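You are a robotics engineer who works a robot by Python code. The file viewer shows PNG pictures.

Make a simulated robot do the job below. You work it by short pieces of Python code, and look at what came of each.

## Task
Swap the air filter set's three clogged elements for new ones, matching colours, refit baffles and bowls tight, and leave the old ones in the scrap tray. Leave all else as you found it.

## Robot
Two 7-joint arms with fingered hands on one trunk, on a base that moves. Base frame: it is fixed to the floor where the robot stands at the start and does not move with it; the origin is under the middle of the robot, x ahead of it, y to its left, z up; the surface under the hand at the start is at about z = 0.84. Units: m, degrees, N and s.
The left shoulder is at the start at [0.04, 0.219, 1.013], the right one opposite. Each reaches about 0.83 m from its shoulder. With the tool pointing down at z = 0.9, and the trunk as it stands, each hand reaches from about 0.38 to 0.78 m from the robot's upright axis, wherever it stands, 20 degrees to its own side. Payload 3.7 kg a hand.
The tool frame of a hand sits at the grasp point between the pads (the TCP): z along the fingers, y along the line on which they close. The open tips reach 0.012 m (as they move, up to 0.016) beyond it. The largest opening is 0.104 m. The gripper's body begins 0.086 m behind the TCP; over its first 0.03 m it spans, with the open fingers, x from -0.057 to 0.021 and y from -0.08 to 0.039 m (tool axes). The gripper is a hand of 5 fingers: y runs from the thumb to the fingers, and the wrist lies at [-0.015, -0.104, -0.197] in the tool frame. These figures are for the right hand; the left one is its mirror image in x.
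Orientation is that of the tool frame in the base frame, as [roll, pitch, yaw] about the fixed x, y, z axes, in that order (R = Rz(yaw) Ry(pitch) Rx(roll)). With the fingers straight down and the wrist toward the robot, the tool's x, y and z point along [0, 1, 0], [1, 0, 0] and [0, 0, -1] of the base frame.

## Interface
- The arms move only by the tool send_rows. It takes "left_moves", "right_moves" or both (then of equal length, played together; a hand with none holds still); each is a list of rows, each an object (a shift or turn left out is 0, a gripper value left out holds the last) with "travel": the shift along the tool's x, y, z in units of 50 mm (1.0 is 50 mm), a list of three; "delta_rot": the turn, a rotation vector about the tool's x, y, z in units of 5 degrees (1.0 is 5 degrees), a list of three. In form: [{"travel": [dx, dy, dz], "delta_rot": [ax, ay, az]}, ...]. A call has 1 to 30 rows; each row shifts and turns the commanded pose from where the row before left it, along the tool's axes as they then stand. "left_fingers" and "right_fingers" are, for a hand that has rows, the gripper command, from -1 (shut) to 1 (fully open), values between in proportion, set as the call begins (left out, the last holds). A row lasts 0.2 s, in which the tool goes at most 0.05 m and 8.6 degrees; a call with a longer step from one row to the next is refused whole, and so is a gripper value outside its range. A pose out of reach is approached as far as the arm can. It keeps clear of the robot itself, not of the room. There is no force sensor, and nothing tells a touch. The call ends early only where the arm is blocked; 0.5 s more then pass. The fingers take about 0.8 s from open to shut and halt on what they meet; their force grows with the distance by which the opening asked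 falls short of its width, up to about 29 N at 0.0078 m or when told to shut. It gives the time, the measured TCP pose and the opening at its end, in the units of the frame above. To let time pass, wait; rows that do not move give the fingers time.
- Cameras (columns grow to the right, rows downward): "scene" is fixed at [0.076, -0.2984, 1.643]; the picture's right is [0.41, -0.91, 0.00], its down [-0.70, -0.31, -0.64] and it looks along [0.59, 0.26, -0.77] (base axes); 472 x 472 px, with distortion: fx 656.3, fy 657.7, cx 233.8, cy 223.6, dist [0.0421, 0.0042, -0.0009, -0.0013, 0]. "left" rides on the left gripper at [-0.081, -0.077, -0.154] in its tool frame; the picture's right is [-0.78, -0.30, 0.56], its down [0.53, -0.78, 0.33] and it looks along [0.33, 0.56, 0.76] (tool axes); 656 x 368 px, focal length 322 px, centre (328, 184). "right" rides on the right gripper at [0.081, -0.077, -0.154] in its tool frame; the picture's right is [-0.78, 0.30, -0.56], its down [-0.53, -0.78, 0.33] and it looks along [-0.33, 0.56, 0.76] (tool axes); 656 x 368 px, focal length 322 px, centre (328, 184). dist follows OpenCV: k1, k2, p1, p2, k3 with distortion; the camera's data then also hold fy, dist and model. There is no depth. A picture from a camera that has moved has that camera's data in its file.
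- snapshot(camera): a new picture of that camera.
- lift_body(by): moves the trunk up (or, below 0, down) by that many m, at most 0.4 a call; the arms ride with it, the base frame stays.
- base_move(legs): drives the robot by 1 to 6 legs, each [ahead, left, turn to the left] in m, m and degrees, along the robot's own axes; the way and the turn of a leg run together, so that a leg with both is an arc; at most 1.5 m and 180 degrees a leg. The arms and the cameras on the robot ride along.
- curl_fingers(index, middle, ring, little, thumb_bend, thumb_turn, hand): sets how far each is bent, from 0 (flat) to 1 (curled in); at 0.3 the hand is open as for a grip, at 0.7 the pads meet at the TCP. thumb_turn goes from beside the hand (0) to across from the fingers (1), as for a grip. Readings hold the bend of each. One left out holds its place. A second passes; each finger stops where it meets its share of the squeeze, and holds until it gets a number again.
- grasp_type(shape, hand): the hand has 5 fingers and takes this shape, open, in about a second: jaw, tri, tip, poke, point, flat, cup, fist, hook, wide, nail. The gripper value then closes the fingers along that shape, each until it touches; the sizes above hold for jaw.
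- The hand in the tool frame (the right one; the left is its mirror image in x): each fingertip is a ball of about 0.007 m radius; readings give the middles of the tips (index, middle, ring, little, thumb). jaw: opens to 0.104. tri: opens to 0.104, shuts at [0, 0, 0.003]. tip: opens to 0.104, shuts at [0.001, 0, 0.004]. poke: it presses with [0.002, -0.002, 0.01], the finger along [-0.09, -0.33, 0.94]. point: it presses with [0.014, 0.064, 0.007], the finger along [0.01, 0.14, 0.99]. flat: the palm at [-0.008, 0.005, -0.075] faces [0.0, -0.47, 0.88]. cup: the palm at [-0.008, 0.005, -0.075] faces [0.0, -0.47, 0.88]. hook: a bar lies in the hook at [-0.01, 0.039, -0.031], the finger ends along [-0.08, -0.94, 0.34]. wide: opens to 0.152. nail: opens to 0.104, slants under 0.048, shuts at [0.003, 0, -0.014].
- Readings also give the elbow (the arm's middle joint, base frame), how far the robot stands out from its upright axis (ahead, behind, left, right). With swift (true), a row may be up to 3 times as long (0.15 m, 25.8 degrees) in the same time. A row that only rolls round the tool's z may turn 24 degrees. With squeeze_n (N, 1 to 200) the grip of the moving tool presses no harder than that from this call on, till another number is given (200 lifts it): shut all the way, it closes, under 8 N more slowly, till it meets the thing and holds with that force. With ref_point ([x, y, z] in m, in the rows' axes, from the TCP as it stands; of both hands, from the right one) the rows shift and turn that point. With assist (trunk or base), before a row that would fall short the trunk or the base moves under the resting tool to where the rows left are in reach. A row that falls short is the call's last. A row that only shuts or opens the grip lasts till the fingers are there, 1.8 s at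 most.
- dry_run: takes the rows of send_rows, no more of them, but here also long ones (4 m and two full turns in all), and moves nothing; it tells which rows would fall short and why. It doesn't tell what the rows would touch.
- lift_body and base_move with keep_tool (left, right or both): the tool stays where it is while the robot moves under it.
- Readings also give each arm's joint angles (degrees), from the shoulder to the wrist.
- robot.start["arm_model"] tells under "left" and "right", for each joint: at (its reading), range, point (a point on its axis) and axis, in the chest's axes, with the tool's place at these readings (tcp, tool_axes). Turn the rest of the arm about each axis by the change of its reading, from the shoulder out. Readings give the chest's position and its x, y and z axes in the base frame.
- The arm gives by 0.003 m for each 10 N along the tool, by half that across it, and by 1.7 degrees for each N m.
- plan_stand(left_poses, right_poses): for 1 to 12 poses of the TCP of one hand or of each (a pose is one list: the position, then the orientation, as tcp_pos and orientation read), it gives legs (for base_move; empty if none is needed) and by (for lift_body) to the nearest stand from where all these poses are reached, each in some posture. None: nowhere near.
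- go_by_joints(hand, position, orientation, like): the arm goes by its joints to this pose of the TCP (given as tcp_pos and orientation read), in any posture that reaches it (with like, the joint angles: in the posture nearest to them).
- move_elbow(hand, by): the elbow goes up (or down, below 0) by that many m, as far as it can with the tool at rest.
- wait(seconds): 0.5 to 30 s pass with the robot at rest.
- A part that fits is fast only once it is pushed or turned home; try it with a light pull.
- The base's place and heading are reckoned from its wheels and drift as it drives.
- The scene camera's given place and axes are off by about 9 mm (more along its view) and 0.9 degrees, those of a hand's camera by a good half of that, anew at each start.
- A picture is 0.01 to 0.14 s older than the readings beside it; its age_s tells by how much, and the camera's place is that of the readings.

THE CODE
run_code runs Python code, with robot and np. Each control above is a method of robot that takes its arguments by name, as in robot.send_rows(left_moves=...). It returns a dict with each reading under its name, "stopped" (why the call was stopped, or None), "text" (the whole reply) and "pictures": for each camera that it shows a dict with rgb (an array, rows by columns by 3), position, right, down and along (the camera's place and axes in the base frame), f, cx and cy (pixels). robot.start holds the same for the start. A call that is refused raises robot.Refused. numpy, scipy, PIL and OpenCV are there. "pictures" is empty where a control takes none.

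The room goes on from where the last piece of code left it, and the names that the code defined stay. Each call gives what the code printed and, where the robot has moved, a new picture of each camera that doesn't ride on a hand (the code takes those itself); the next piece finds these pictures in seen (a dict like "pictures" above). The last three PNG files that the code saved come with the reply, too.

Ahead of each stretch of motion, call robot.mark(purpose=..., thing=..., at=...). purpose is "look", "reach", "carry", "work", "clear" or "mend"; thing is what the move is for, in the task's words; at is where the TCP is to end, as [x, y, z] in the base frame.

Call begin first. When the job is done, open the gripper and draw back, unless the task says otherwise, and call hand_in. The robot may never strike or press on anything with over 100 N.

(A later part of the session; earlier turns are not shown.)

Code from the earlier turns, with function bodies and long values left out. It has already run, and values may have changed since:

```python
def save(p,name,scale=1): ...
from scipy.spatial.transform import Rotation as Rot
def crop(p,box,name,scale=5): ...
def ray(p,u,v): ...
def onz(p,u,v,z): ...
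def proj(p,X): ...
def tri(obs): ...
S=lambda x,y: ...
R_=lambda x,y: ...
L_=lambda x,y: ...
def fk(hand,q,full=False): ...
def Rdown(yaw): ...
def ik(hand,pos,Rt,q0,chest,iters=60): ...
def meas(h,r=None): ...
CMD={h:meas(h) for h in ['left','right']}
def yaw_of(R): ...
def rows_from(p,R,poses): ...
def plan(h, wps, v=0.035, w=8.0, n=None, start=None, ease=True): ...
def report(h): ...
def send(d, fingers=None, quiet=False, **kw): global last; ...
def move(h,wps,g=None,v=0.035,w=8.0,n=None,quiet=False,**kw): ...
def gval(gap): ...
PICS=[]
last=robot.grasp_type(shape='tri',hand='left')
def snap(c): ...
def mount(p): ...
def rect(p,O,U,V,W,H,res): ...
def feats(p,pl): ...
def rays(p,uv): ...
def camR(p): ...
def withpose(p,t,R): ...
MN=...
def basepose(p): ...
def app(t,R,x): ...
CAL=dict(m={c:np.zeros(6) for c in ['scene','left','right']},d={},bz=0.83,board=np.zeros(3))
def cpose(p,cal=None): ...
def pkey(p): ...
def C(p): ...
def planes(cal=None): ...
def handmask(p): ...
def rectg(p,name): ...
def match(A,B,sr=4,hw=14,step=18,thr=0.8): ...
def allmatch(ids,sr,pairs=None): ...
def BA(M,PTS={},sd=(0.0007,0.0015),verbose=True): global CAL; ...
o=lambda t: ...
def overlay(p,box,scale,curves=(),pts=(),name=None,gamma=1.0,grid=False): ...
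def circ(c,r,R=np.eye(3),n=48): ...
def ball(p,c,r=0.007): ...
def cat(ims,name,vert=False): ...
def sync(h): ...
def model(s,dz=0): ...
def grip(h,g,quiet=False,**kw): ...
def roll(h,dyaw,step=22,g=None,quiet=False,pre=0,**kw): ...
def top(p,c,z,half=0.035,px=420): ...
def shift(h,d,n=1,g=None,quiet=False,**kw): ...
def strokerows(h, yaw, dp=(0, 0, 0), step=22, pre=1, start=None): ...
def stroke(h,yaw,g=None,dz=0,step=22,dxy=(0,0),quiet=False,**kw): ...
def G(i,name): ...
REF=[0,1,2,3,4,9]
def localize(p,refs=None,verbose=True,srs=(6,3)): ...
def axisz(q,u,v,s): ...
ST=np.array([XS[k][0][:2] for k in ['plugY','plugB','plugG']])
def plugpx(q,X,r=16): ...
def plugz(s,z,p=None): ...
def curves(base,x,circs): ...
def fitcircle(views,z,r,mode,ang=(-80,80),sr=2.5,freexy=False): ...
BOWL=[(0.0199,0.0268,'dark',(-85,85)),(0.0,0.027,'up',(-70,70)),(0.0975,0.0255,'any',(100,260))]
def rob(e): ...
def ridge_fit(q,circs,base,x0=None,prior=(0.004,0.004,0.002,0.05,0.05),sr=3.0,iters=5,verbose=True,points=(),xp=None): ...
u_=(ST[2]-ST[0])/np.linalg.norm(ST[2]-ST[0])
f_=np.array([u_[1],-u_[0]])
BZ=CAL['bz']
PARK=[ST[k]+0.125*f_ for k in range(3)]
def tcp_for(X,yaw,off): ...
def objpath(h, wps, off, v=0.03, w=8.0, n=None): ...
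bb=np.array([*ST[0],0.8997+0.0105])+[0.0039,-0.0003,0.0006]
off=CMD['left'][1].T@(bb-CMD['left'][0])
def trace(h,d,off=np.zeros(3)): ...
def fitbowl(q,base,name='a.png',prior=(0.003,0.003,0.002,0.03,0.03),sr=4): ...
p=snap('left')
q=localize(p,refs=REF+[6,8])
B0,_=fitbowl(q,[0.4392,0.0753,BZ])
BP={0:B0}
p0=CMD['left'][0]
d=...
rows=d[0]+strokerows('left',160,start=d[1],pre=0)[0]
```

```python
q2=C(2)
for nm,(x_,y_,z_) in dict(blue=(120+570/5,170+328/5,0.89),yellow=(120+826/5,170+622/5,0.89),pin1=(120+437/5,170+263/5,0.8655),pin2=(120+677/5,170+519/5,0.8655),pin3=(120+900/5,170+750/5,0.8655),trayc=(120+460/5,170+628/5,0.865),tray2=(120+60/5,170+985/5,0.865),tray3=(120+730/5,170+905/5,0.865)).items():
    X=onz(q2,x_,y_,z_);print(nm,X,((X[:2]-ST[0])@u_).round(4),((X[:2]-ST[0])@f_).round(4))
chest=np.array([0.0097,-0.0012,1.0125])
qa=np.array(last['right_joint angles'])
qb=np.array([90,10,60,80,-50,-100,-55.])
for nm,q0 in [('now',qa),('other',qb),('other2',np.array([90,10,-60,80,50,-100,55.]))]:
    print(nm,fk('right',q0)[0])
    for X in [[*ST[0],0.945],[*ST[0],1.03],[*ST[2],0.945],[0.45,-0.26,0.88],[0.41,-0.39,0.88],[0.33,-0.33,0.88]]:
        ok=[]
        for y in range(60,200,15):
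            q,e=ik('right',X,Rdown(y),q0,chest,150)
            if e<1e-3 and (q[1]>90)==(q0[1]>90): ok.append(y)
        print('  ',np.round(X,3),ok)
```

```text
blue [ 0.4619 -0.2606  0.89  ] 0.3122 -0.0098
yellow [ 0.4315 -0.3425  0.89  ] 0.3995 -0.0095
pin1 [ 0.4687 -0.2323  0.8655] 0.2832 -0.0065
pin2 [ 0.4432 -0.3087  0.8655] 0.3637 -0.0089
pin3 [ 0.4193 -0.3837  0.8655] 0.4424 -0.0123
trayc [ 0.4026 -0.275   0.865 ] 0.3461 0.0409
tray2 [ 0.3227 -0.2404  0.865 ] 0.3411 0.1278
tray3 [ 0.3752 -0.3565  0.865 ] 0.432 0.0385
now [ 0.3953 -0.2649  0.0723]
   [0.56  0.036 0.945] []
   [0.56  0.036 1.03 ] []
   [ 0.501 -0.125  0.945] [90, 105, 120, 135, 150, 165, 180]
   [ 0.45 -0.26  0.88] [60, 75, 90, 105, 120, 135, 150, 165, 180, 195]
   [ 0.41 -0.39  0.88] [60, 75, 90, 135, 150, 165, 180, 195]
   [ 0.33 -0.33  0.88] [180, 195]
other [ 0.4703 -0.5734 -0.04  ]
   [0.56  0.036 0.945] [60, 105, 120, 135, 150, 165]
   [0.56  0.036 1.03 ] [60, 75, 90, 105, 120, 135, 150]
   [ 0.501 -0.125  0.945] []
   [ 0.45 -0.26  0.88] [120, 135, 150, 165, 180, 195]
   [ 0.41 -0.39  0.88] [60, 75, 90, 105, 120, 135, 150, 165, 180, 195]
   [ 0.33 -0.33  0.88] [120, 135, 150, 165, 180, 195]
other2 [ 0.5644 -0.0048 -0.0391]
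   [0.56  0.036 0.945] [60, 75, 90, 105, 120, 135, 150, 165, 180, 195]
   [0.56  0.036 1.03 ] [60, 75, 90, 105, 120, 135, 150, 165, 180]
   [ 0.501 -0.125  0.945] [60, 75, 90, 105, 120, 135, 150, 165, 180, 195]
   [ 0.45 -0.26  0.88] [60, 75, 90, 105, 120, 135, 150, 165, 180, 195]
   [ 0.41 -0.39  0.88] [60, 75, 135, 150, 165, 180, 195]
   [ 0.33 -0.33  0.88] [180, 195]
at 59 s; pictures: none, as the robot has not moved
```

```python
for tgt,y,q0 in [([0.39,-0.38,1.06],150,[60,40,-60,100,50,-90,20]),([0.39,-0.38,1.06],120,[80,40,-60,100,50,-90,40]),([0.39,-0.38,1.06],150,[90,60,-70,100,90,-80,0])]:
    q,e=ik('right',tgt,Rdown(y),q0,chest,200);print(tgt,y,q.round(0),e)
    for s in np.linspace(0,1,7):
        T,R,pts,ax=fk('right',qa+(q-qa)*s,True);print('   ',(T+chest).round(3),R[:,2].round(2),'elb',(pts[3]+chest).round(2),'wr',(pts[5]+chest).round(2))
```

```text
[0.39, -0.38, 1.06] 150 [  88.   67.  -35.   87.  111. -112.  -27.] 1.2689783181044604e-05
    [ 0.405 -0.266  1.085] [ 0.02 -0.   -1.  ] elb [ 0.06 -0.45  1.23] wr [ 0.3  -0.28  1.28]
    [ 0.379 -0.356  1.106] [ 0.05  0.04 -1.  ] elb [ 0.02 -0.49  1.18] wr [ 0.26 -0.37  1.3 ]
    [ 0.353 -0.415  1.097] [ 0.05  0.11 -0.99] elb [ 0.01 -0.52  1.12] wr [ 0.24 -0.45  1.29]
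    [ 0.344 -0.441  1.072] [ 0.02  0.17 -0.98] elb [ 0.02 -0.53  1.06] wr [ 0.24 -0.51  1.26]
    [ 0.352 -0.438  1.05 ] [-0.01  0.19 -0.98] elb [ 0.06 -0.54  1.02] wr [ 0.26 -0.53  1.23]
    [ 0.371 -0.414  1.044] [-0.03  0.13 -0.99] elb [ 0.12 -0.53  1.01] wr [ 0.31 -0.52  1.23]
    [ 0.39 -0.38  1.06] [ 0. -0. -1.] elb [ 0.17 -0.51  1.03] wr [ 0.35 -0.48  1.26]
[0.39, -0.38, 1.06] 120 [  89.   74.  -37.   99.  101. -104.    0.] 0.000176426174623379
    [ 0.405 -0.266  1.085] [ 0.02 -0.   -1.  ] elb [ 0.06 -0.45  1.23] wr [ 0.3  -0.28  1.28]
    [ 0.381 -0.35   1.104] [ 0.07  0.03 -1.  ] elb [ 0.02 -0.49  1.18] wr [ 0.26 -0.36  1.29]
    [ 0.358 -0.406  1.096] [ 0.09  0.09 -0.99] elb [ 0.   -0.51  1.13] wr [ 0.24 -0.43  1.28]
    [ 0.349 -0.432  1.074] [ 0.07  0.15 -0.99] elb [ 0.01 -0.53  1.08] wr [ 0.23 -0.47  1.26]
    [ 0.356 -0.431  1.054] [ 0.04  0.17 -0.98] elb [ 0.04 -0.54  1.04] wr [ 0.25 -0.49  1.24]
    [ 0.373 -0.41   1.048] [ 0.01  0.13 -0.99] elb [ 0.09 -0.53  1.02] wr [ 0.28 -0.48  1.24]
    [ 0.39 -0.38  1.06] [ 0. -0. -1.] elb [ 0.14 -0.52  1.03] wr [ 0.31 -0.44  1.26]
[0.39, -0.38, 1.06] 150 [ 103.   72.  -57.   87.  118. -105.  -30.] 1.0045019850078964e-05
    [ 0.405 -0.266  1.085] [ 0.02 -0.   -1.  ] elb [ 0.06 -0.45  1.23] wr [ 0.3  -0.28  1.28]
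    [ 0.376 -0.362  1.105] [ 0.05  0.05 -1.  ] elb [ 0.01 -0.49  1.18] wr [ 0.26 -0.38  1.3 ]
    [ 0.35  -0.422  1.091] [ 0.05  0.13 -0.99] elb [-0.01 -0.51  1.12] wr [ 0.24 -0.46  1.28]
    [ 0.342 -0.445  1.063] [ 0.02  0.21 -0.98] elb [ 0.01 -0.53  1.07] wr [ 0.24 -0.52  1.25]
    [ 0.353 -0.437  1.042] [-0.02  0.22 -0.98] elb [ 0.05 -0.54  1.03] wr [ 0.27 -0.54  1.22]
    [ 0.373 -0.411  1.04 ] [-0.03  0.15 -0.99] elb [ 0.1  -0.53  1.02] wr [ 0.31 -0.52  1.22]
    [ 0.39 -0.38  1.06] [ 0. -0. -1.] elb [ 0.15 -0.52  1.05] wr [ 0.35 -0.48  1.26]
at 59 s; pictures: none, as the robot has not moved
```

```python
qt,e=ik('right',[0.39,-0.38,1.04],Rdown(130),[100,55,-60,95,95,-100,-5],chest,200);print(qt,e)
robot.mark(purpose='reach',thing='new elements in the rack',at=[0.39,-0.38,1.04])
last=robot.go_by_joints(hand='right',position=[0.39,-0.38,1.04],orientation=[180,0,130],like=[float(a) for a in qt])
CMD['right']=(np.array([0.39,-0.38,1.04]),Rdown(130));report('right');report('left');print(last['right_joint angles'],last['chest position'])
pr=snap('right');save(pr,'a.png',2)
ps=snap('scene');save(ps,'b.png',2.4)
```

```text
[ 95.6418  78.1543 -51.8472  98.0493 109.0499 -97.3125 -11.556 ] 5.9986981402511e-05
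right t=63.8 pos [ 0.3879 -0.3808  1.0411] yaw 130.0 err mm [-2.1 -0.8  1.1] deg [ 0.06 -0.08 -0.  ] gap 0.1036 stopped None
left t=63.8 pos [0.4403 0.0769 0.9259] yaw 70.4 err mm [-1.  -0.8 -0.9] deg [-0.03  0.22  0.4 ] gap 0.0718 stopped None
[95.9, 79.0, -50.1, 99.2, 109.8, -97.9, -10.9] [0.0088, -0.0002, 1.012]
pic 21 right
pic 22 scene
at 64 s; pictures: scene, a.png, b.png
```

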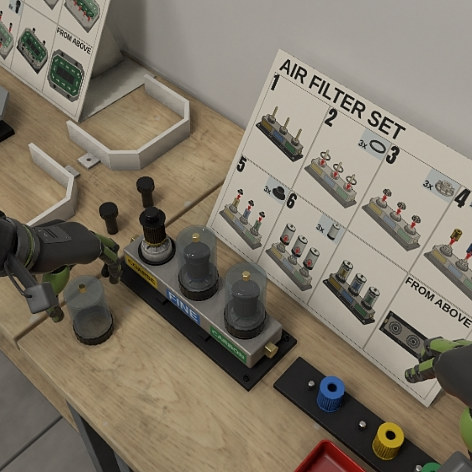

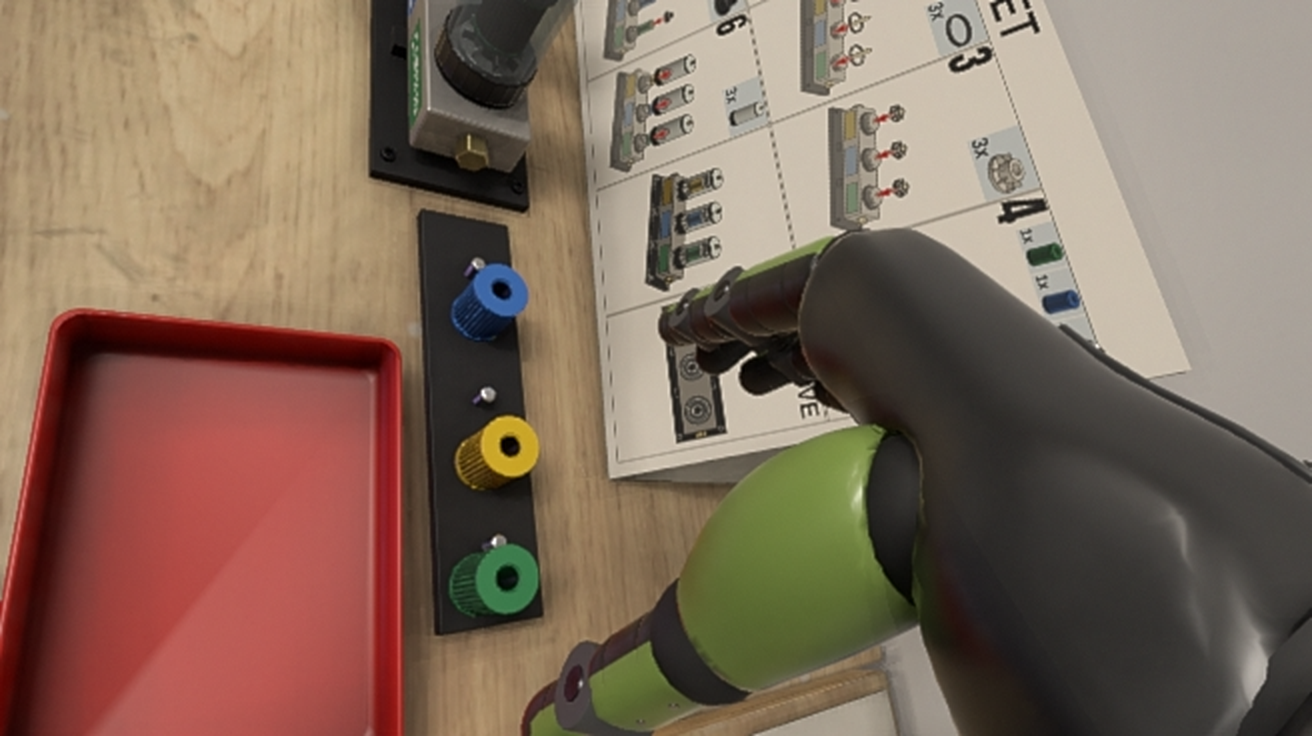

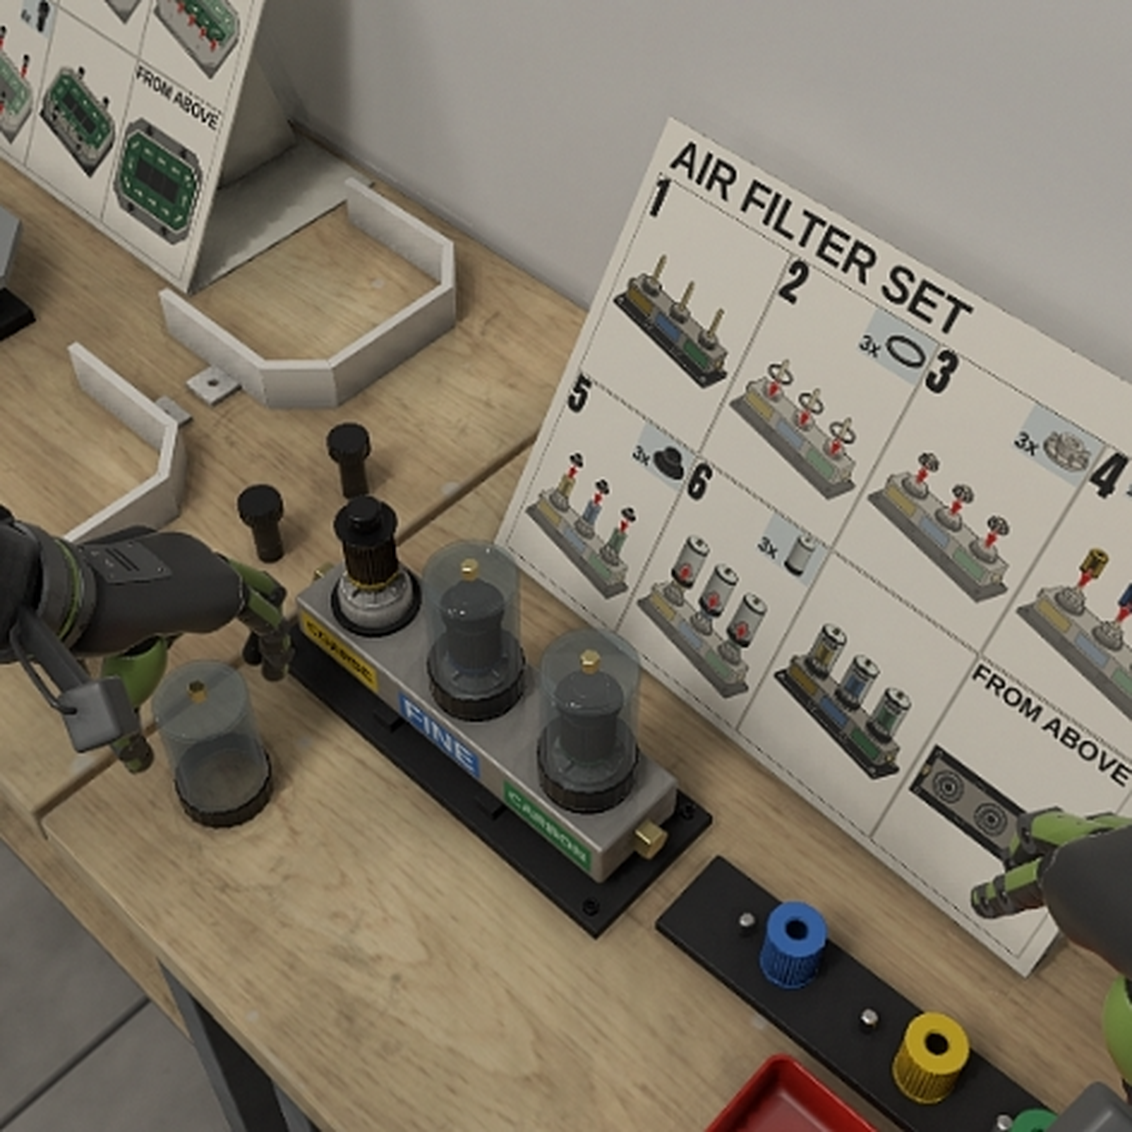

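```python
def truetcp(p):
    t,R=cpose(p);mt,mR=app(*MN[p['cam']],CAL['m'][p['cam']]);Rt=R@mR.T;return t-Rt@mt,Rt
def cerr(p):
    t,R=truetcp(p);pc,Rc=CMD[p['cam']];print('camera-based err mm',((t-pc)*1000).round(1),'deg',np.degrees(Rot.from_matrix(R@Rc.T).as_rotvec()).round(2));return t-pc
cerr(PICS[20])
robot.mark(purpose='reach',thing='fine bowl',at=[*ST[1],0.984])
p0=CMD['left'][0]
move('left',[(p0+[0,0,0.035],66),([0.452,0.055,1.02],45),([0.51,-0.02,1.032],2),([*ST[1],1.018],-16),([*ST[1],0.984],-20)],g=gval(0.066))
p=snap('left');q=localize(p,refs=REF+[6,8]);cerr(p)
print(fitbowl(q,[*ST[1],0.8997]),last['left_joint angles'])
```

```text
camera-based err mm [-0.2 -0.  -1.4] deg [0.04 0.22 0.4 ]
left t=67.5 pos [ 0.5308 -0.046   0.9834] yaw -19.6 err mm [ 0.1 -0.8 -0.6] deg [-0.06  0.13  0.4 ] gap 0.0665 stopped None
pic 23 left
loc 23 {'board': 24, 'bench': 549} med 0.07 [0.5 0.6 0.4] [ 0.01  0.06 -0.01]
camera-based err mm [ 0.2 -0.3 -1.4] deg [-0.02  0.17  0.38]
fit mm [-0.1  0.4  1.4] tilt [-0.54 -0.23] med px [0.2, 0.4]
(array([ 0.5306, -0.0448,  0.9011]), array([-0.0094, -0.004 ])) [100.9, 2.5, -70.6, 43.1, 116.9, -94.7, -60.6]
at 68 s; pictures: scene, a.png
```

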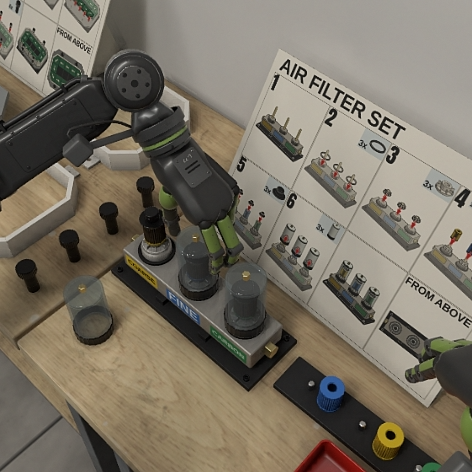

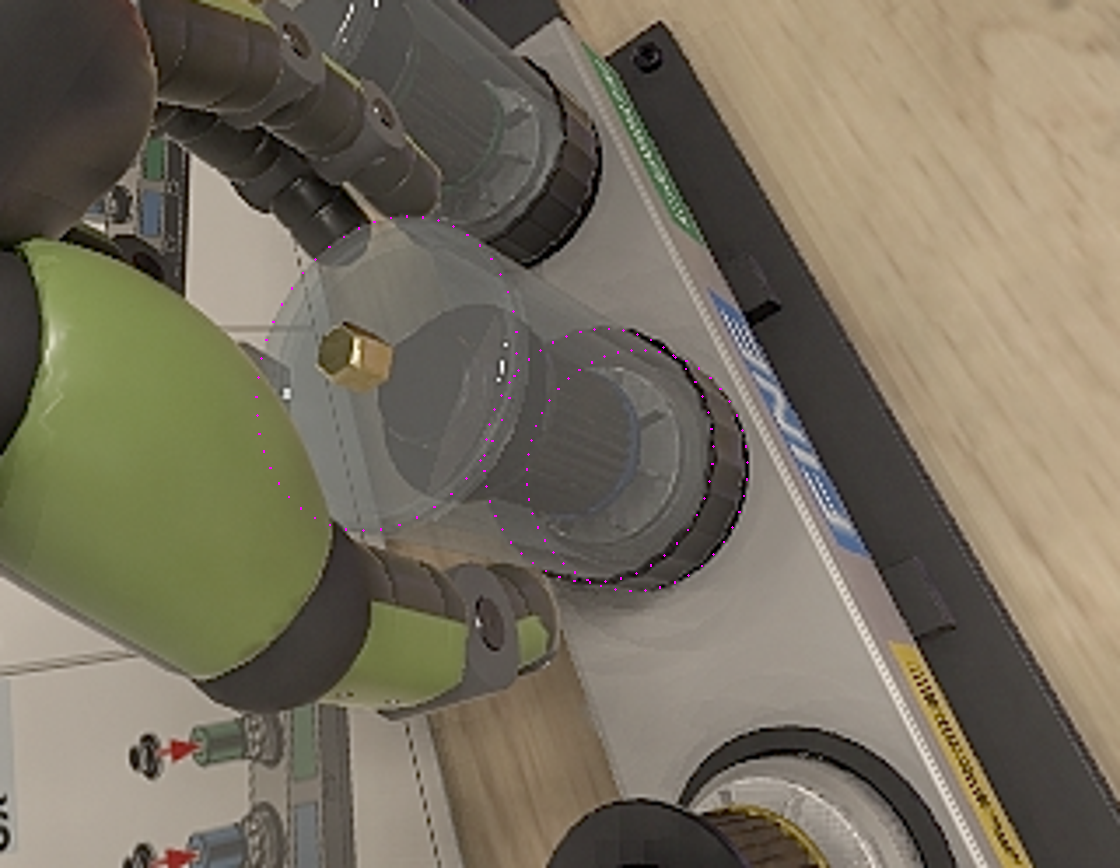

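```python
REF=[0,1,2,3,4,6,8,9]
robot.mark(purpose='work',thing='fine bowl',at=[*ST[1],0.99])
zp=plugz(ST[1],1.003,p);print(zp);tot=0
for k in range(6):
    if k: stroke('left',-20,g=gval(0.064),quiet=True)
    stroke('left',155,g=-1,dz=0.001,squeeze_n=30 if k==0 else 18);tot+=175
    z=plugz(ST[1],zp+0.001);print(tot,round(z,4),round(z-zp,4),last['left_joint angles'],last['left_fingertips'][4]);zp=z
    if last['stopped']: break
fitbowl(C(PICS[-1]),[*ST[1],0.9057])
```

```text
1.002541164889284
left t=71.0 pos [ 0.5308 -0.0456  0.9851] yaw 155.6 err mm [ 0.1 -0.4  0.1] deg [-0.04 -0.09  0.6 ] gap 0.0382 stopped None
pic 24 left
175 1.0042 0.0017 [117.5, -15.8, -100.9, 46.5, 88.8, -115.4, 118.0] [0.0002, -0.0302, 0.003]
left t=78.0 pos [ 0.53   -0.0444  0.9846] yaw 155.6 err mm [-0.7  0.8 -1.4] deg [ 0.5  -0.34  0.6 ] gap 0.0406 stopped None
pic 25 left
350 1.0052 0.001 [116.1, -16.0, -98.3, 45.9, 85.3, -117.0, 117.5] [0.0023, -0.0297, 0.0035]
left t=84.4 pos [ 0.5304 -0.0451  0.9873] yaw 155.4 err mm [-0.3  0.1  0.3] deg [ 0.31 -0.04  0.4 ] gap 0.0407 stopped None
pic 26 left
525 1.0061 0.0009 [117.1, -15.9, -100.2, 46.0, 87.7, -115.9, 117.2] [0.002, -0.0314, 0.0033]
left t=91.1 pos [ 0.5302 -0.0449  0.9873] yaw 155.5 err mm [-0.5  0.3 -0.7] deg [-0.09  0.04  0.5 ] gap 0.0408 stopped None
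pic 27 left
700 1.007 0.0009 [117.6, -16.0, -101.1, 45.7, 89.1, -115.3, 117.1] [0.0017, -0.031, 0.0029]
left t=97.6 pos [ 0.5324 -0.0451  0.9883] yaw 155.7 err mm [ 1.7  0.1 -0.7] deg [ 0.31 -0.03  0.7 ] gap 0.0405 stopped None
pic 28 left
875 1.008 0.001 [117.1, -16.5, -100.2, 44.9, 87.5, -116.1, 116.9] [0.0019, -0.0309, 0.003]
left t=104.0 pos [ 0.5324 -0.044   0.9887] yaw 155.4 err mm [ 1.7  1.2 -1.3] deg [ 0.31 -0.04  0.4 ] gap 0.041 stopped None
pic 29 left
1050 1.0089 0.0009 [117.8, -16.1, -101.2, 45.5, 88.9, -115.4, 116.9] [0.0023, -0.0306, 0.0028]
fit mm [0.  0.2 0.3] tilt [0.24 0.12] med px [0.3, 0.5]
at 104 s; pictures: scene, a.png
```

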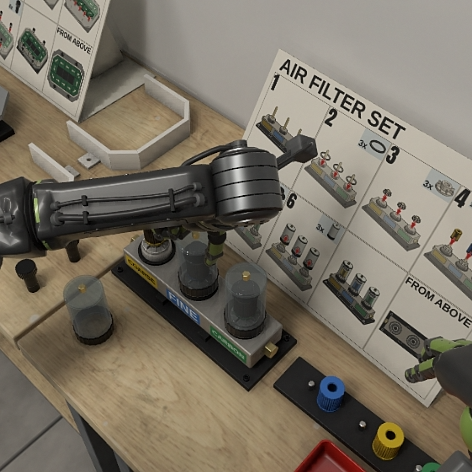

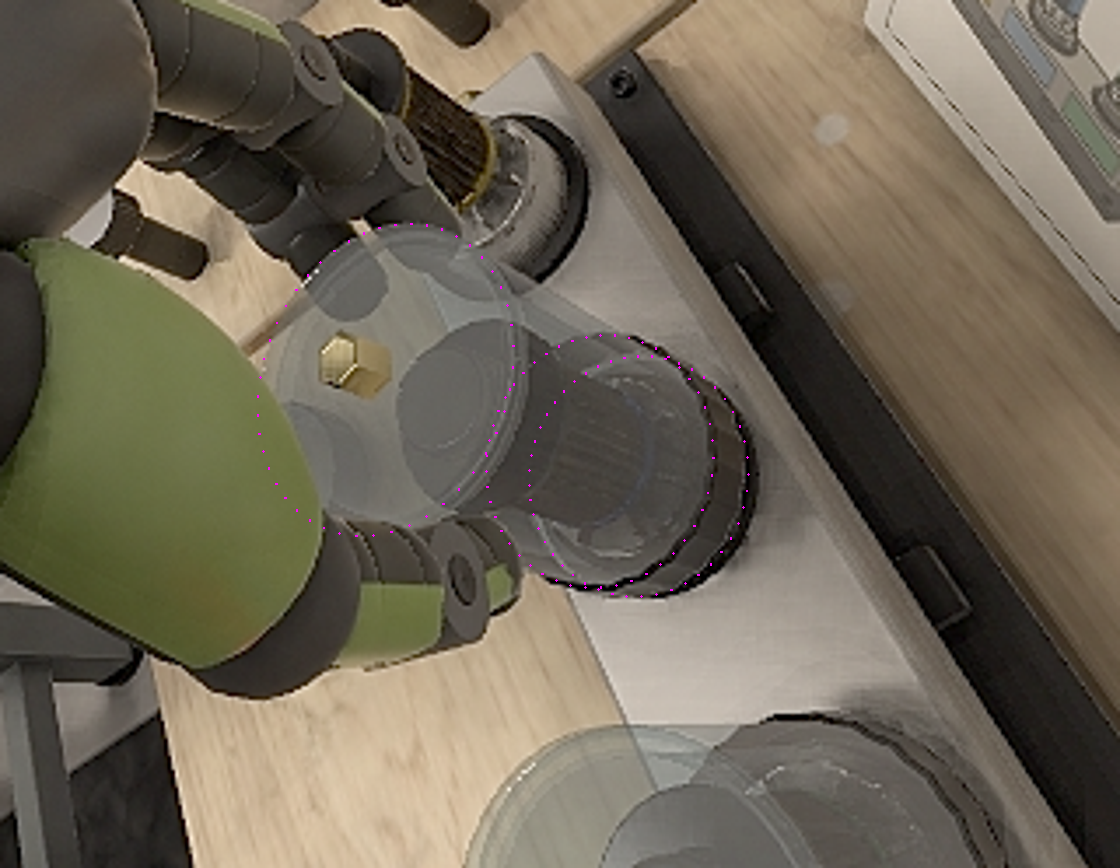

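```python
stroke('left',-20,g=gval(0.064),quiet=True)
stroke('left',70,g=-1,dz=0.003,squeeze_n=15);print(last['left_fingertips'])
p=snap('left');q=localize(p);cerr(p)
print(fitbowl(q,[*ST[1],0.908]))
```

```text
left t=110.5 pos [ 0.5322 -0.0458  0.9913] yaw 70.2 err mm [ 1.5 -0.6 -1.7] deg [0.35 0.09 0.2 ] gap 0.0422 stopped None
[[-0.0097, 0.0276, 0.0039], [0.0098, 0.027, 0.0026], [0.0247, -0.0047, -0.0646], [0.0368, -0.0064, -0.0702], [0.001, -0.0307, 0.0026]]
pic 30 left
loc 30 {'board': 569, 'bench': 27} med 0.06 [-0.4  0.7 -0.6] [-0.    0.06 -0.13]
camera-based err mm [ 0.8 -0.1 -1.4] deg [0.24 0.12 0.28]
fit mm [0.  0.2 1.1] tilt [ 0.74 -0.93] med px [0.2, 0.4]
(array([ 0.5307, -0.045 ,  0.9091]), array([ 0.0129, -0.0162]))
at 111 s; pictures: scene, a.png
```

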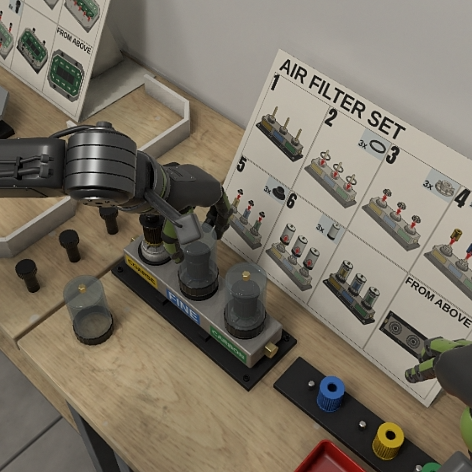

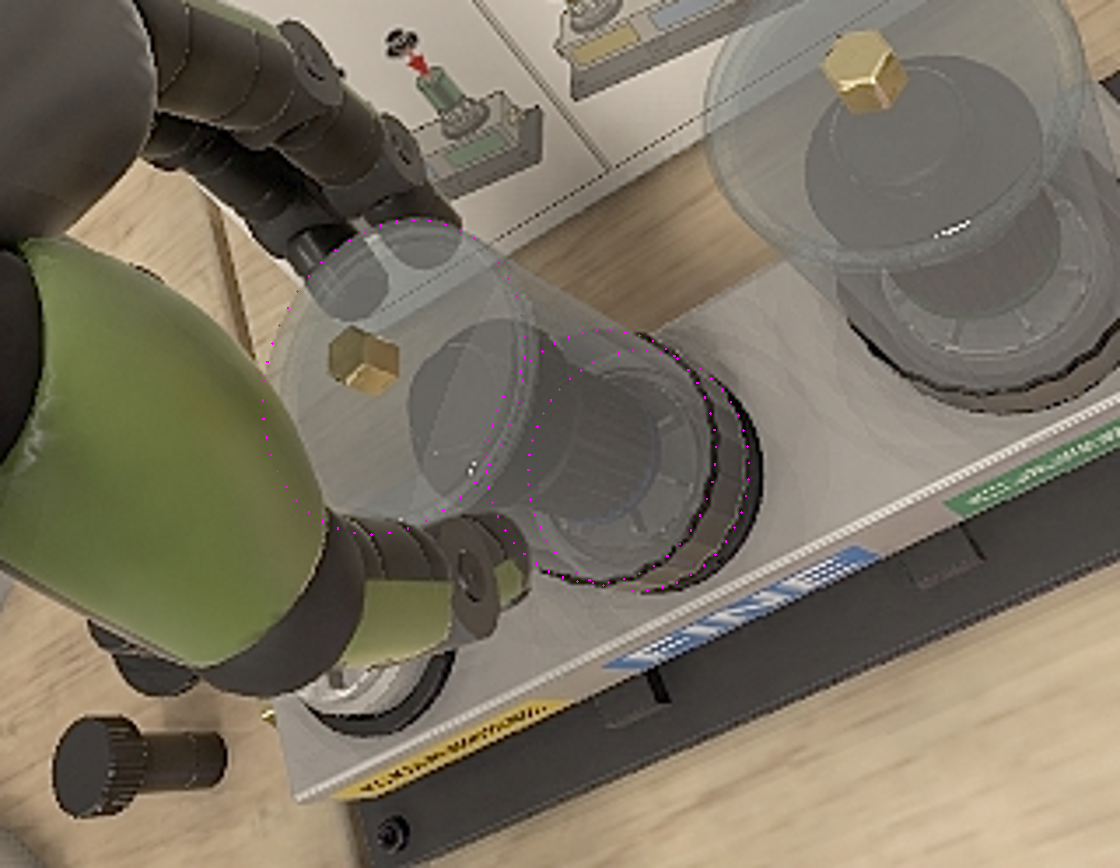

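```python
def park(k,bb,yaw=60):
    off=CMD['left'][1].T@(np.array(bb)-CMD['left'][0]);y0=yaw_of(CMD['left'][1]);Y=lambda s:y0+(yaw-y0)*s
    robot.mark(purpose='carry',thing=NAME[k]+' bowl',at=list(tcp_for([*PARK[k],BZ],yaw,off)))
    d1=objpath('left',[([*ST[k],0.922],Y(0.03)),([*ST[k],0.96],Y(0.2)),([*(ST[k]+0.001*f_),0.994],Y(0.4)),([*(ST[k]+0.06*f_),0.997],Y(0.65)),([*(PARK[k]-0.005*f_),0.94],Y(0.92)),([*PARK[k],0.852],yaw)],off,v=0.028)
    pe,Re=d1[1];ex=[(pe-[0,0,0.006],Re),(pe-[0,0,0.0099],Re)]
    d=(d1[0]+rows_from(pe,Re,ex),ex[-1]);t=robot.dry_run(left_moves=d[0])['text'];print(t.split('\n')[0])
    assert t.startswith('every')
    send({'left':d})
NAME=['coarse','fine','carbon']
park(1,[0.5307,-0.045,0.9085],60)
p=snap('left');q=localize(p);cerr(p)
print(fitbowl(q,[*PARK[1],BZ]))
```

```text
every row is in reach
left t=113.7 pos [ 0.4131 -0.0042  0.9252] yaw 60.1 err mm [-0.2 -1.9 -1.4] deg [ 0.04 -0.14  0.1 ] gap 0.0422 stopped None
pic 31 left
loc 31 {'board': 204, 'bench': 343} med 0.10 [-0.2  0.7  0.4] [-0.09  0.01 -0.11]
camera-based err mm [-0.3 -1.  -2. ] deg [ 0.02 -0.08  0.23]
fit mm [-1.3 -1.7 -0.5] tilt [ 0.31 -0.6 ] med px [0.23, 0.36]
(array([ 0.4121, -0.0038,  0.8419]), array([ 0.0053, -0.0105]))
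at 114 s; pictures: scene, a.png
```

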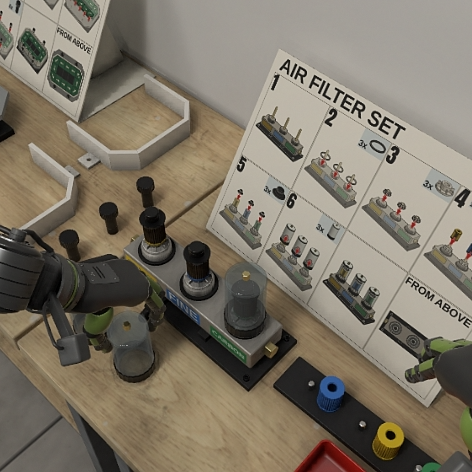

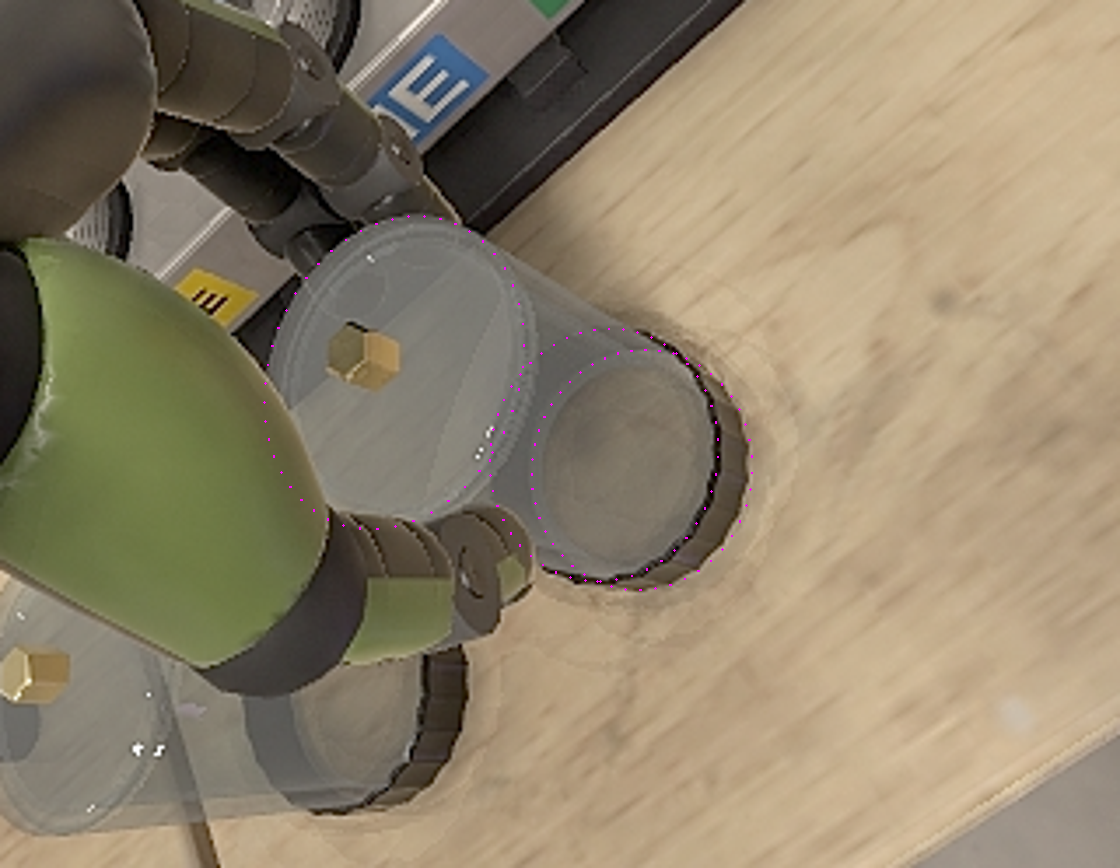

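```python
robot.mark(purpose='clear',thing='fine bowl',at=list(CMD['left'][0]))
grip('left',gval(0.066))
p=snap('left');q=localize(p);BP[1],_=fitbowl(q,[0.4121,-0.0038,BZ],name=None);print(BP[1])
p0=CMD['left'][0]
d=plan('left',[(p0+[0,0,0.035],56),([0.425,-0.025,1.02],38),([0.48,-0.10,1.032],0),([*ST[2],1.018],-17),([*ST[2],0.9845],-20)])
for y in [125,135,145]:
    print(y,robot.dry_run(left_moves=d[0]+strokerows('left',y,start=d[1],pre=0)[0])['text'].split('\n')[0])
robot.mark(purpose='reach',thing='carbon bowl',at=[*ST[2],0.9845])
send({'left':d})
p=snap('left');q=localize(p);cerr(p)
print(fitbowl(q,[*ST[2],0.8997]),last['left_joint angles'],[l for l in last['text'].split('\n') if 'allow' in l])
```

```text
left t=115.0 pos [ 0.4136 -0.0033  0.9267] yaw 60.1 err mm [ 0.3 -1.   0.1] deg [-0.05 -0.09  0.1 ] gap 0.0668 stopped None
pic 32 left
loc 32 {'board': 210, 'bench': 345} med 0.11 [1.3 0.2 0.7] [-0.07 -0.04 -0.08]
fit mm [-0.4  1.2 -1.8] tilt [ 0.22 -0.94] med px [0.21, 0.3]
[ 0.4117 -0.0026  0.8406]
125 every row is in reach
135 left hand would fall short: row 20 (row 20: the arm would meet the robot's body; short by 0.0 m and 5.0 degrees; the last pose is in reach with the trunk moved by 0.05 m; with assist the robot looks for a place from which the rows are in reach)
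145 left hand would fall short: row 21 (row 21: the arm would meet the robot's body; short by 0.0 m and 15.0 degrees; no clear posture reaches the last pose from here; it does with the base 0.0 m ahead and -0.1 to the left; it does with the tool turned by [-9.0, -12.0, 0.0] degrees about the base axes; with assist the robot looks for a place from which the rows are in reach)
left t=118.6 pos [ 0.5017 -0.1255  0.9851] yaw -19.7 err mm [ 0.6 -0.1  0.6] deg [0.35 0.09 0.3 ] gap 0.0667 stopped None
pic 33 left
loc 33 {'bench': 326} med 0.09 [-0.4  0.3  0.3] [-0.08 -0.04  0.05]
camera-based err mm [ 1.4 -0.2  0.5] deg [ 0.38 -0.01  0.32]
fit mm [ 0.  -0.4  1.2] tilt [-0.47 -0.22] med px [0.22, 0.39]
(array([ 0.5012, -0.1257,  0.9009]), array([-0.0083, -0.0038])) [106.0, -6.4, -81.3, 40.0, 126.6, -87.0, -57.7] ["left joints allow a turn about the tool's z of: [10.0, -120.0]"]
at 119 s; pictures: scene, a.png
```

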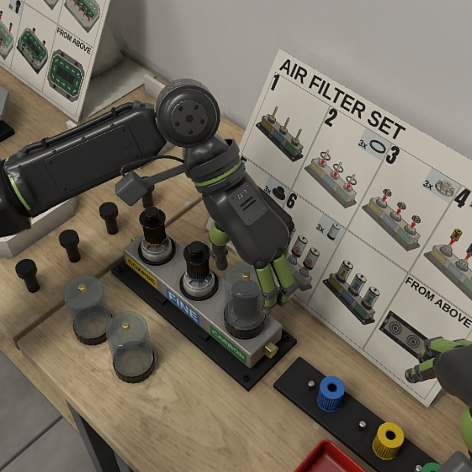

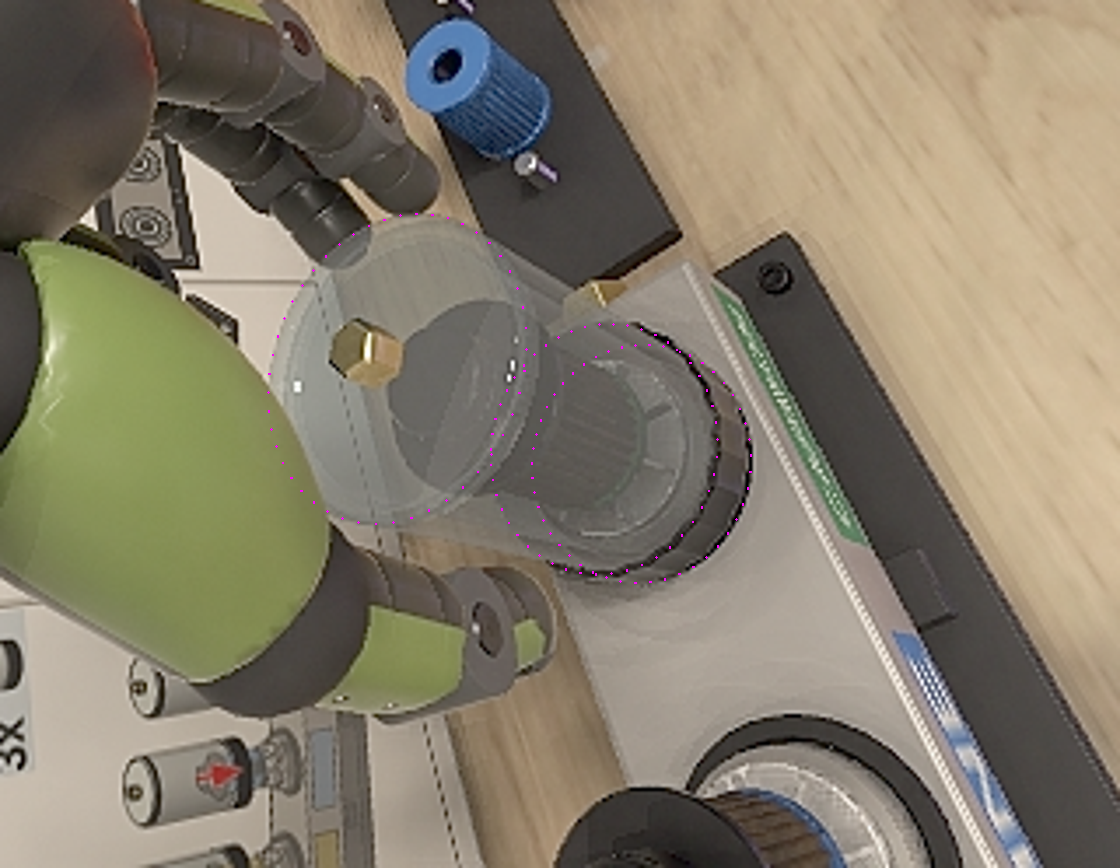

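```python
def rebase(h,p):
    t,R=truetcp(p);CMD[h]=(t,CMD[h][1])
rebase('left',p)
robot.mark(purpose='work',thing='carbon bowl',at=[*ST[2],0.993])
zp=plugz(ST[2],1.003,p);print(zp);tot=0
for k in range(8):
    if k: stroke('left',-20,g=gval(0.064),quiet=True)
    stroke('left',122,g=-1,dz=0.0006 if k<7 else 0.003,dxy=ST[2]-CMD['left'][0][:2],squeeze_n=30 if k==0 else 15);tot+=142
    z=plugz(ST[2],zp+0.001);print(tot,round(z,4),round(z-zp,4),last['left_joint angles'],last['left_fingertips'][4]);zp=z
    if last['stopped']: break
cerr(PICS[-1]);print(fitbowl(C(PICS[-1]),[*ST[2],0.908]))
```

```text
1.0032846898683832
left t=121.9 pos [ 0.5007 -0.125   0.9866] yaw 122.2 err mm [-0.4  0.4  1. ] deg [-0.19  0.12  0.2 ] gap 0.0371 stopped None
pic 34 left
142 1.003 -0.0003 [121.8, -16.5, -98.6, 58.8, 88.7, -100.3, 101.9] [0.0002, -0.0299, 0.0036]
left t=128.3 pos [ 0.5016 -0.1258  0.9856] yaw 122.8 err mm [ 0.5 -0.4 -0.6] deg [ 0.11 -0.17  0.8 ] gap 0.0418 stopped None
pic 35 left
284 1.0038 0.0008 [119.7, -16.7, -95.6, 58.4, 84.8, -102.8, 102.3] [-0.0013, -0.03, 0.0026]
left t=134.4 pos [ 0.5015 -0.1263  0.9853] yaw 122.9 err mm [ 0.4 -0.9 -1.5] deg [-0.2  -0.25  0.9 ] gap 0.0422 stopped None
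pic 36 left
426 1.0046 0.0008 [119.3, -16.6, -94.5, 58.3, 83.8, -103.3, 102.1] [0.0001, -0.0297, 0.0032]
left t=141.3 pos [ 0.502  -0.1257  0.987 ] yaw 122.9 err mm [ 0.9 -0.3 -0.4] deg [-0.39 -0.13  0.9 ] gap 0.0417 stopped None
pic 37 left
568 1.0054 0.0008 [120.1, -16.5, -96.0, 58.7, 85.5, -102.3, 102.5] [-0.0015, -0.031, 0.0028]
left t=147.2 pos [ 0.5022 -0.1258  0.9872] yaw 122.6 err mm [ 1.1 -0.4 -0.8] deg [-0.25 -0.16  0.6 ] gap 0.0411 stopped None
pic 38 left
710 1.0062 0.0008 [119.4, -16.4, -94.6, 58.6, 84.0, -103.1, 102.1] [-0.0002, -0.0311, 0.0026]
left t=154.1 pos [ 0.5016 -0.1264  0.9875] yaw 122.5 err mm [ 0.5 -1.  -1.1] deg [-0.14  0.03  0.5 ] gap 0.0419 stopped None
pic 39 left
852 1.0072 0.0009 [120.4, -16.6, -96.2, 58.2, 85.9, -102.1, 101.8] [-0.0008, -0.031, 0.0028]
left t=160.3 pos [ 0.5012 -0.1264  0.9877] yaw 122.4 err mm [ 0.1 -1.  -1.5] deg [-0.18 -0.47  0.4 ] gap 0.0424 stopped None
pic 40 left
994 1.0075 0.0003 [119.5, -16.4, -94.8, 58.8, 84.0, -102.8, 102.0] [0.0, -0.0312, 0.0028]
left t=166.9 pos [ 0.5013 -0.1257  0.991 ] yaw 122.3 err mm [ 0.2 -0.3 -1.2] deg [0.12 0.19 0.3 ] gap 0.0423 stopped None
pic 41 left
1136 1.0106 0.0032 [120.7, -16.8, -96.0, 57.6, 86.2, -102.3, 101.0] [-0.0003, -0.0311, 0.0029]
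camera-based err mm [-0.7 -0.9 -1.3] deg [0.02 0.17 0.33]
fit mm [-0.6 -1.1  0.8] tilt [-0.06 -0.24] med px [0.23, 0.23]
(array([ 0.5006, -0.1265,  0.9088]), array([-0.001 , -0.0041]))
at 167 s; pictures: scene, a.png
```

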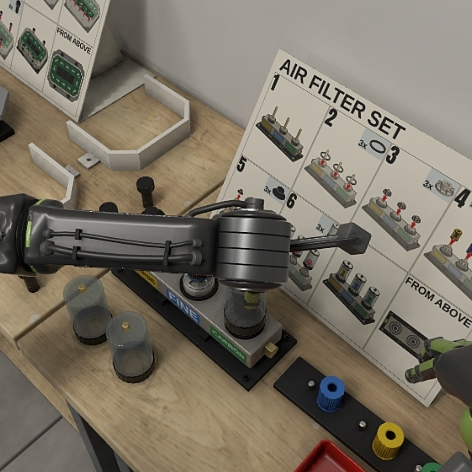

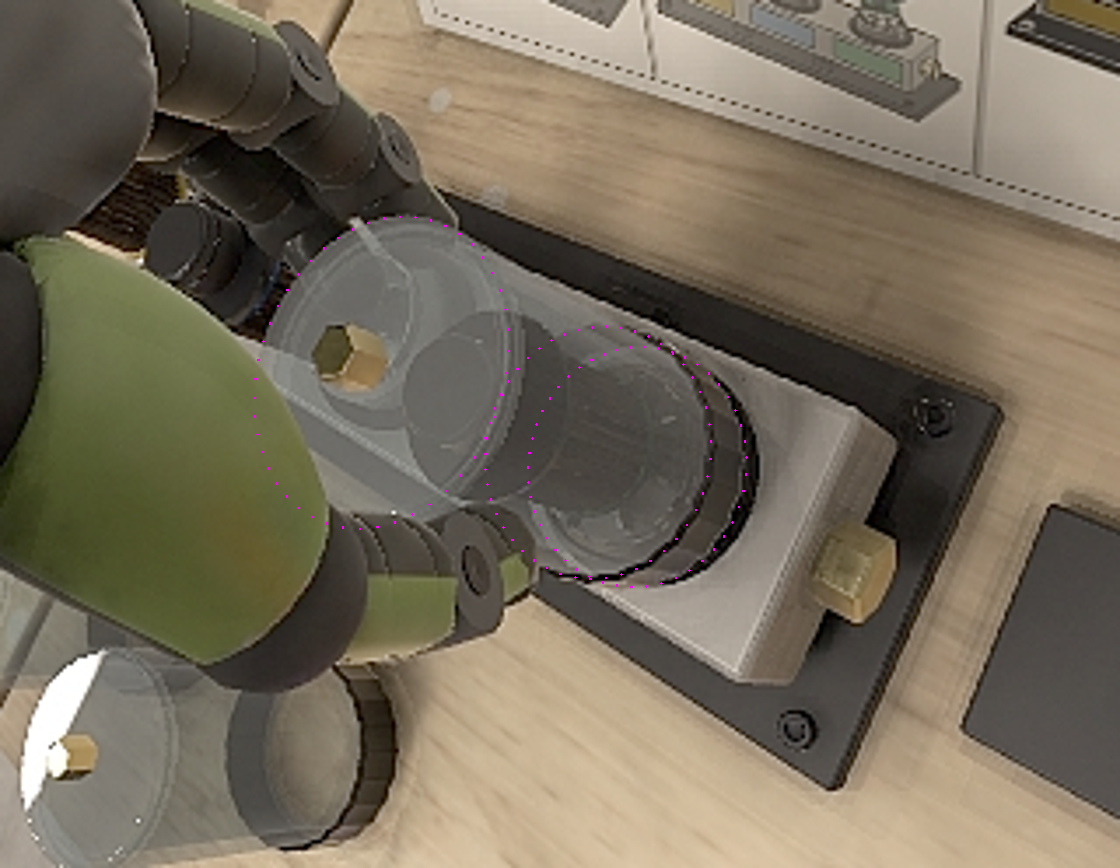

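```python
park(2,[0.5006,-0.1263,0.9085],45)
p=snap('left');q=localize(p,refs=REF+[31,33]);cerr(p)
print(fitbowl(q,[*PARK[2],BZ]))
```

```text
every row is in reach
left t=170.4 pos [ 0.3846 -0.0831  0.9245] yaw 45.5 err mm [-0.2 -0.5 -1.3] deg [-0.    0.14  0.5 ] gap 0.0423 stopped None
pic 42 left
loc 42 {'board': 364, 'bench': 334} med 0.07 [ 0.8 -0.1 -0.1] [-0.03  0.   -0.01]
camera-based err mm [-0.9 -0.8 -1.6] deg [0.02 0.15 0.52]
fit mm [-0.3 -0.9  0.1] tilt [-0.15 -0.13] med px [0.21, 0.58]
(array([ 0.3835, -0.0832,  0.8426]), array([-0.0026, -0.0023]))
at 170 s; pictures: scene, a.png
```

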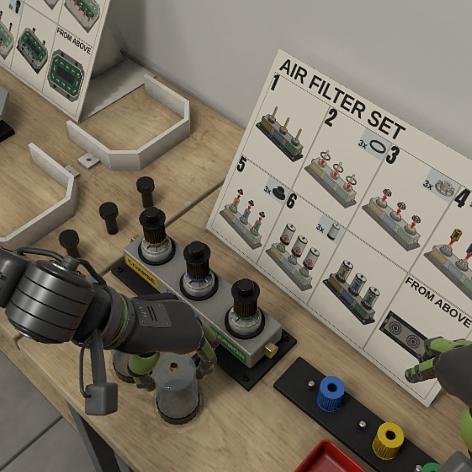

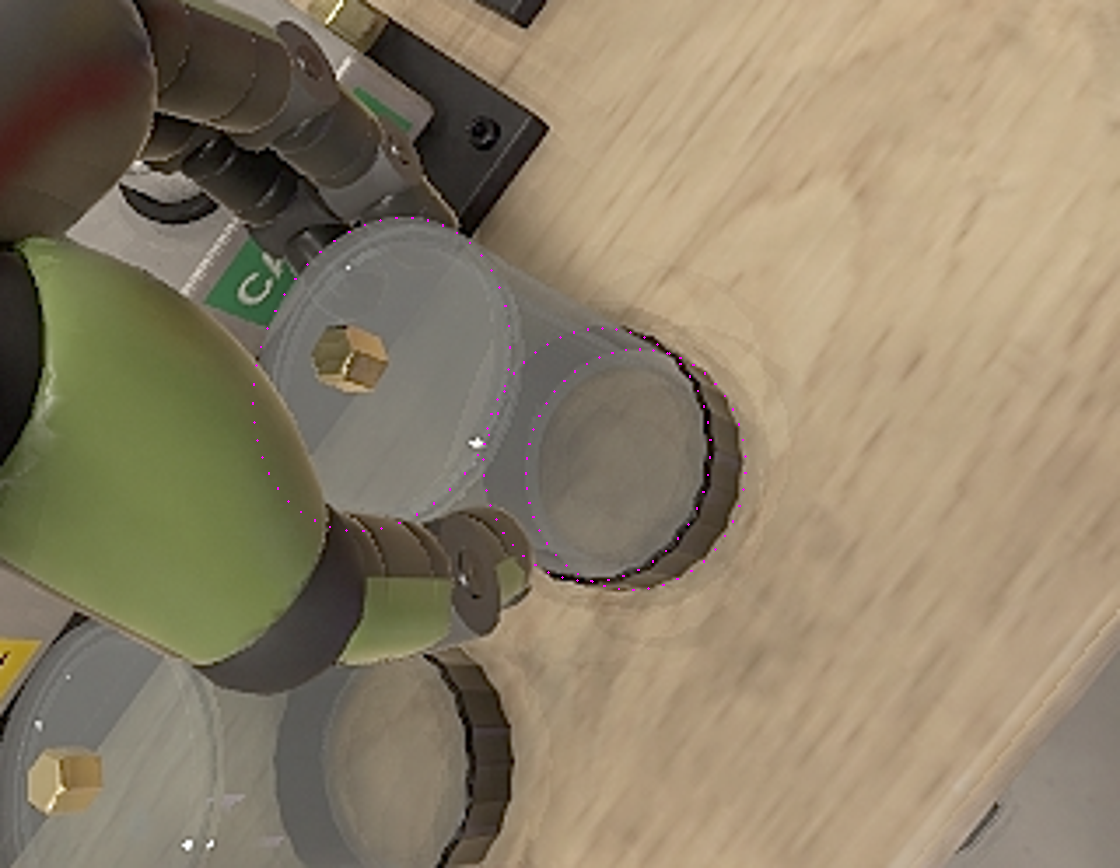

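```python
robot.mark(purpose='clear',thing='carbon bowl',at=list(CMD['left'][0]))
grip('left',gval(0.066))
p=snap('left');q=localize(p,refs=REF+[31,33]);cerr(p);BP[2],_=fitbowl(q,[0.3835,-0.0832,BZ],name=None);print(BP[2]);plast=p
ps=snap('scene')
def around(q,X,r=30,scale=8,curves=(),gamma=0.55,pts=()):
    u,v=proj(q,X);return overlay(q,(int(u)-r,int(v)-r,int(u)+r,int(v)+r),scale,curves,pts=pts,gamma=gamma)
cat([around(C(ps),[*ST[k],0.95],34,7.5) for k in range(3)],'a.png')
cat([around(C(i),[*ST[k],0.96],50,5) for i,k in [(6,1),(4,2),(2,1)]],'b.png')
cat([around(C(i),[*ST[k],0.96],50,5) for i,k in [(29,0),(41,1),(30,2)]],'c.png');
```

```text
left t=171.9 pos [ 0.3844 -0.0833  0.9245] yaw 45.6 err mm [-0.4 -0.7 -1.3] deg [0.07 0.21 0.6 ] gap 0.0666 stopped None
pic 43 left
loc 43 {'board': 368, 'bench': 330} med 0.07 [ 0.9  0.2 -0.3] [ 0.08 -0.04  0.02]
camera-based err mm [-1.2 -1.  -1.5] deg [0.03 0.14 0.56]
fit mm [-0.4  0.3 -1.7] tilt [ 0.06 -0.89] med px [0.22, 0.59]
[ 0.3831 -0.0829  0.8407]
pic 44 scene
at 172 s; pictures: scene, a.png, b.png, c.png
```

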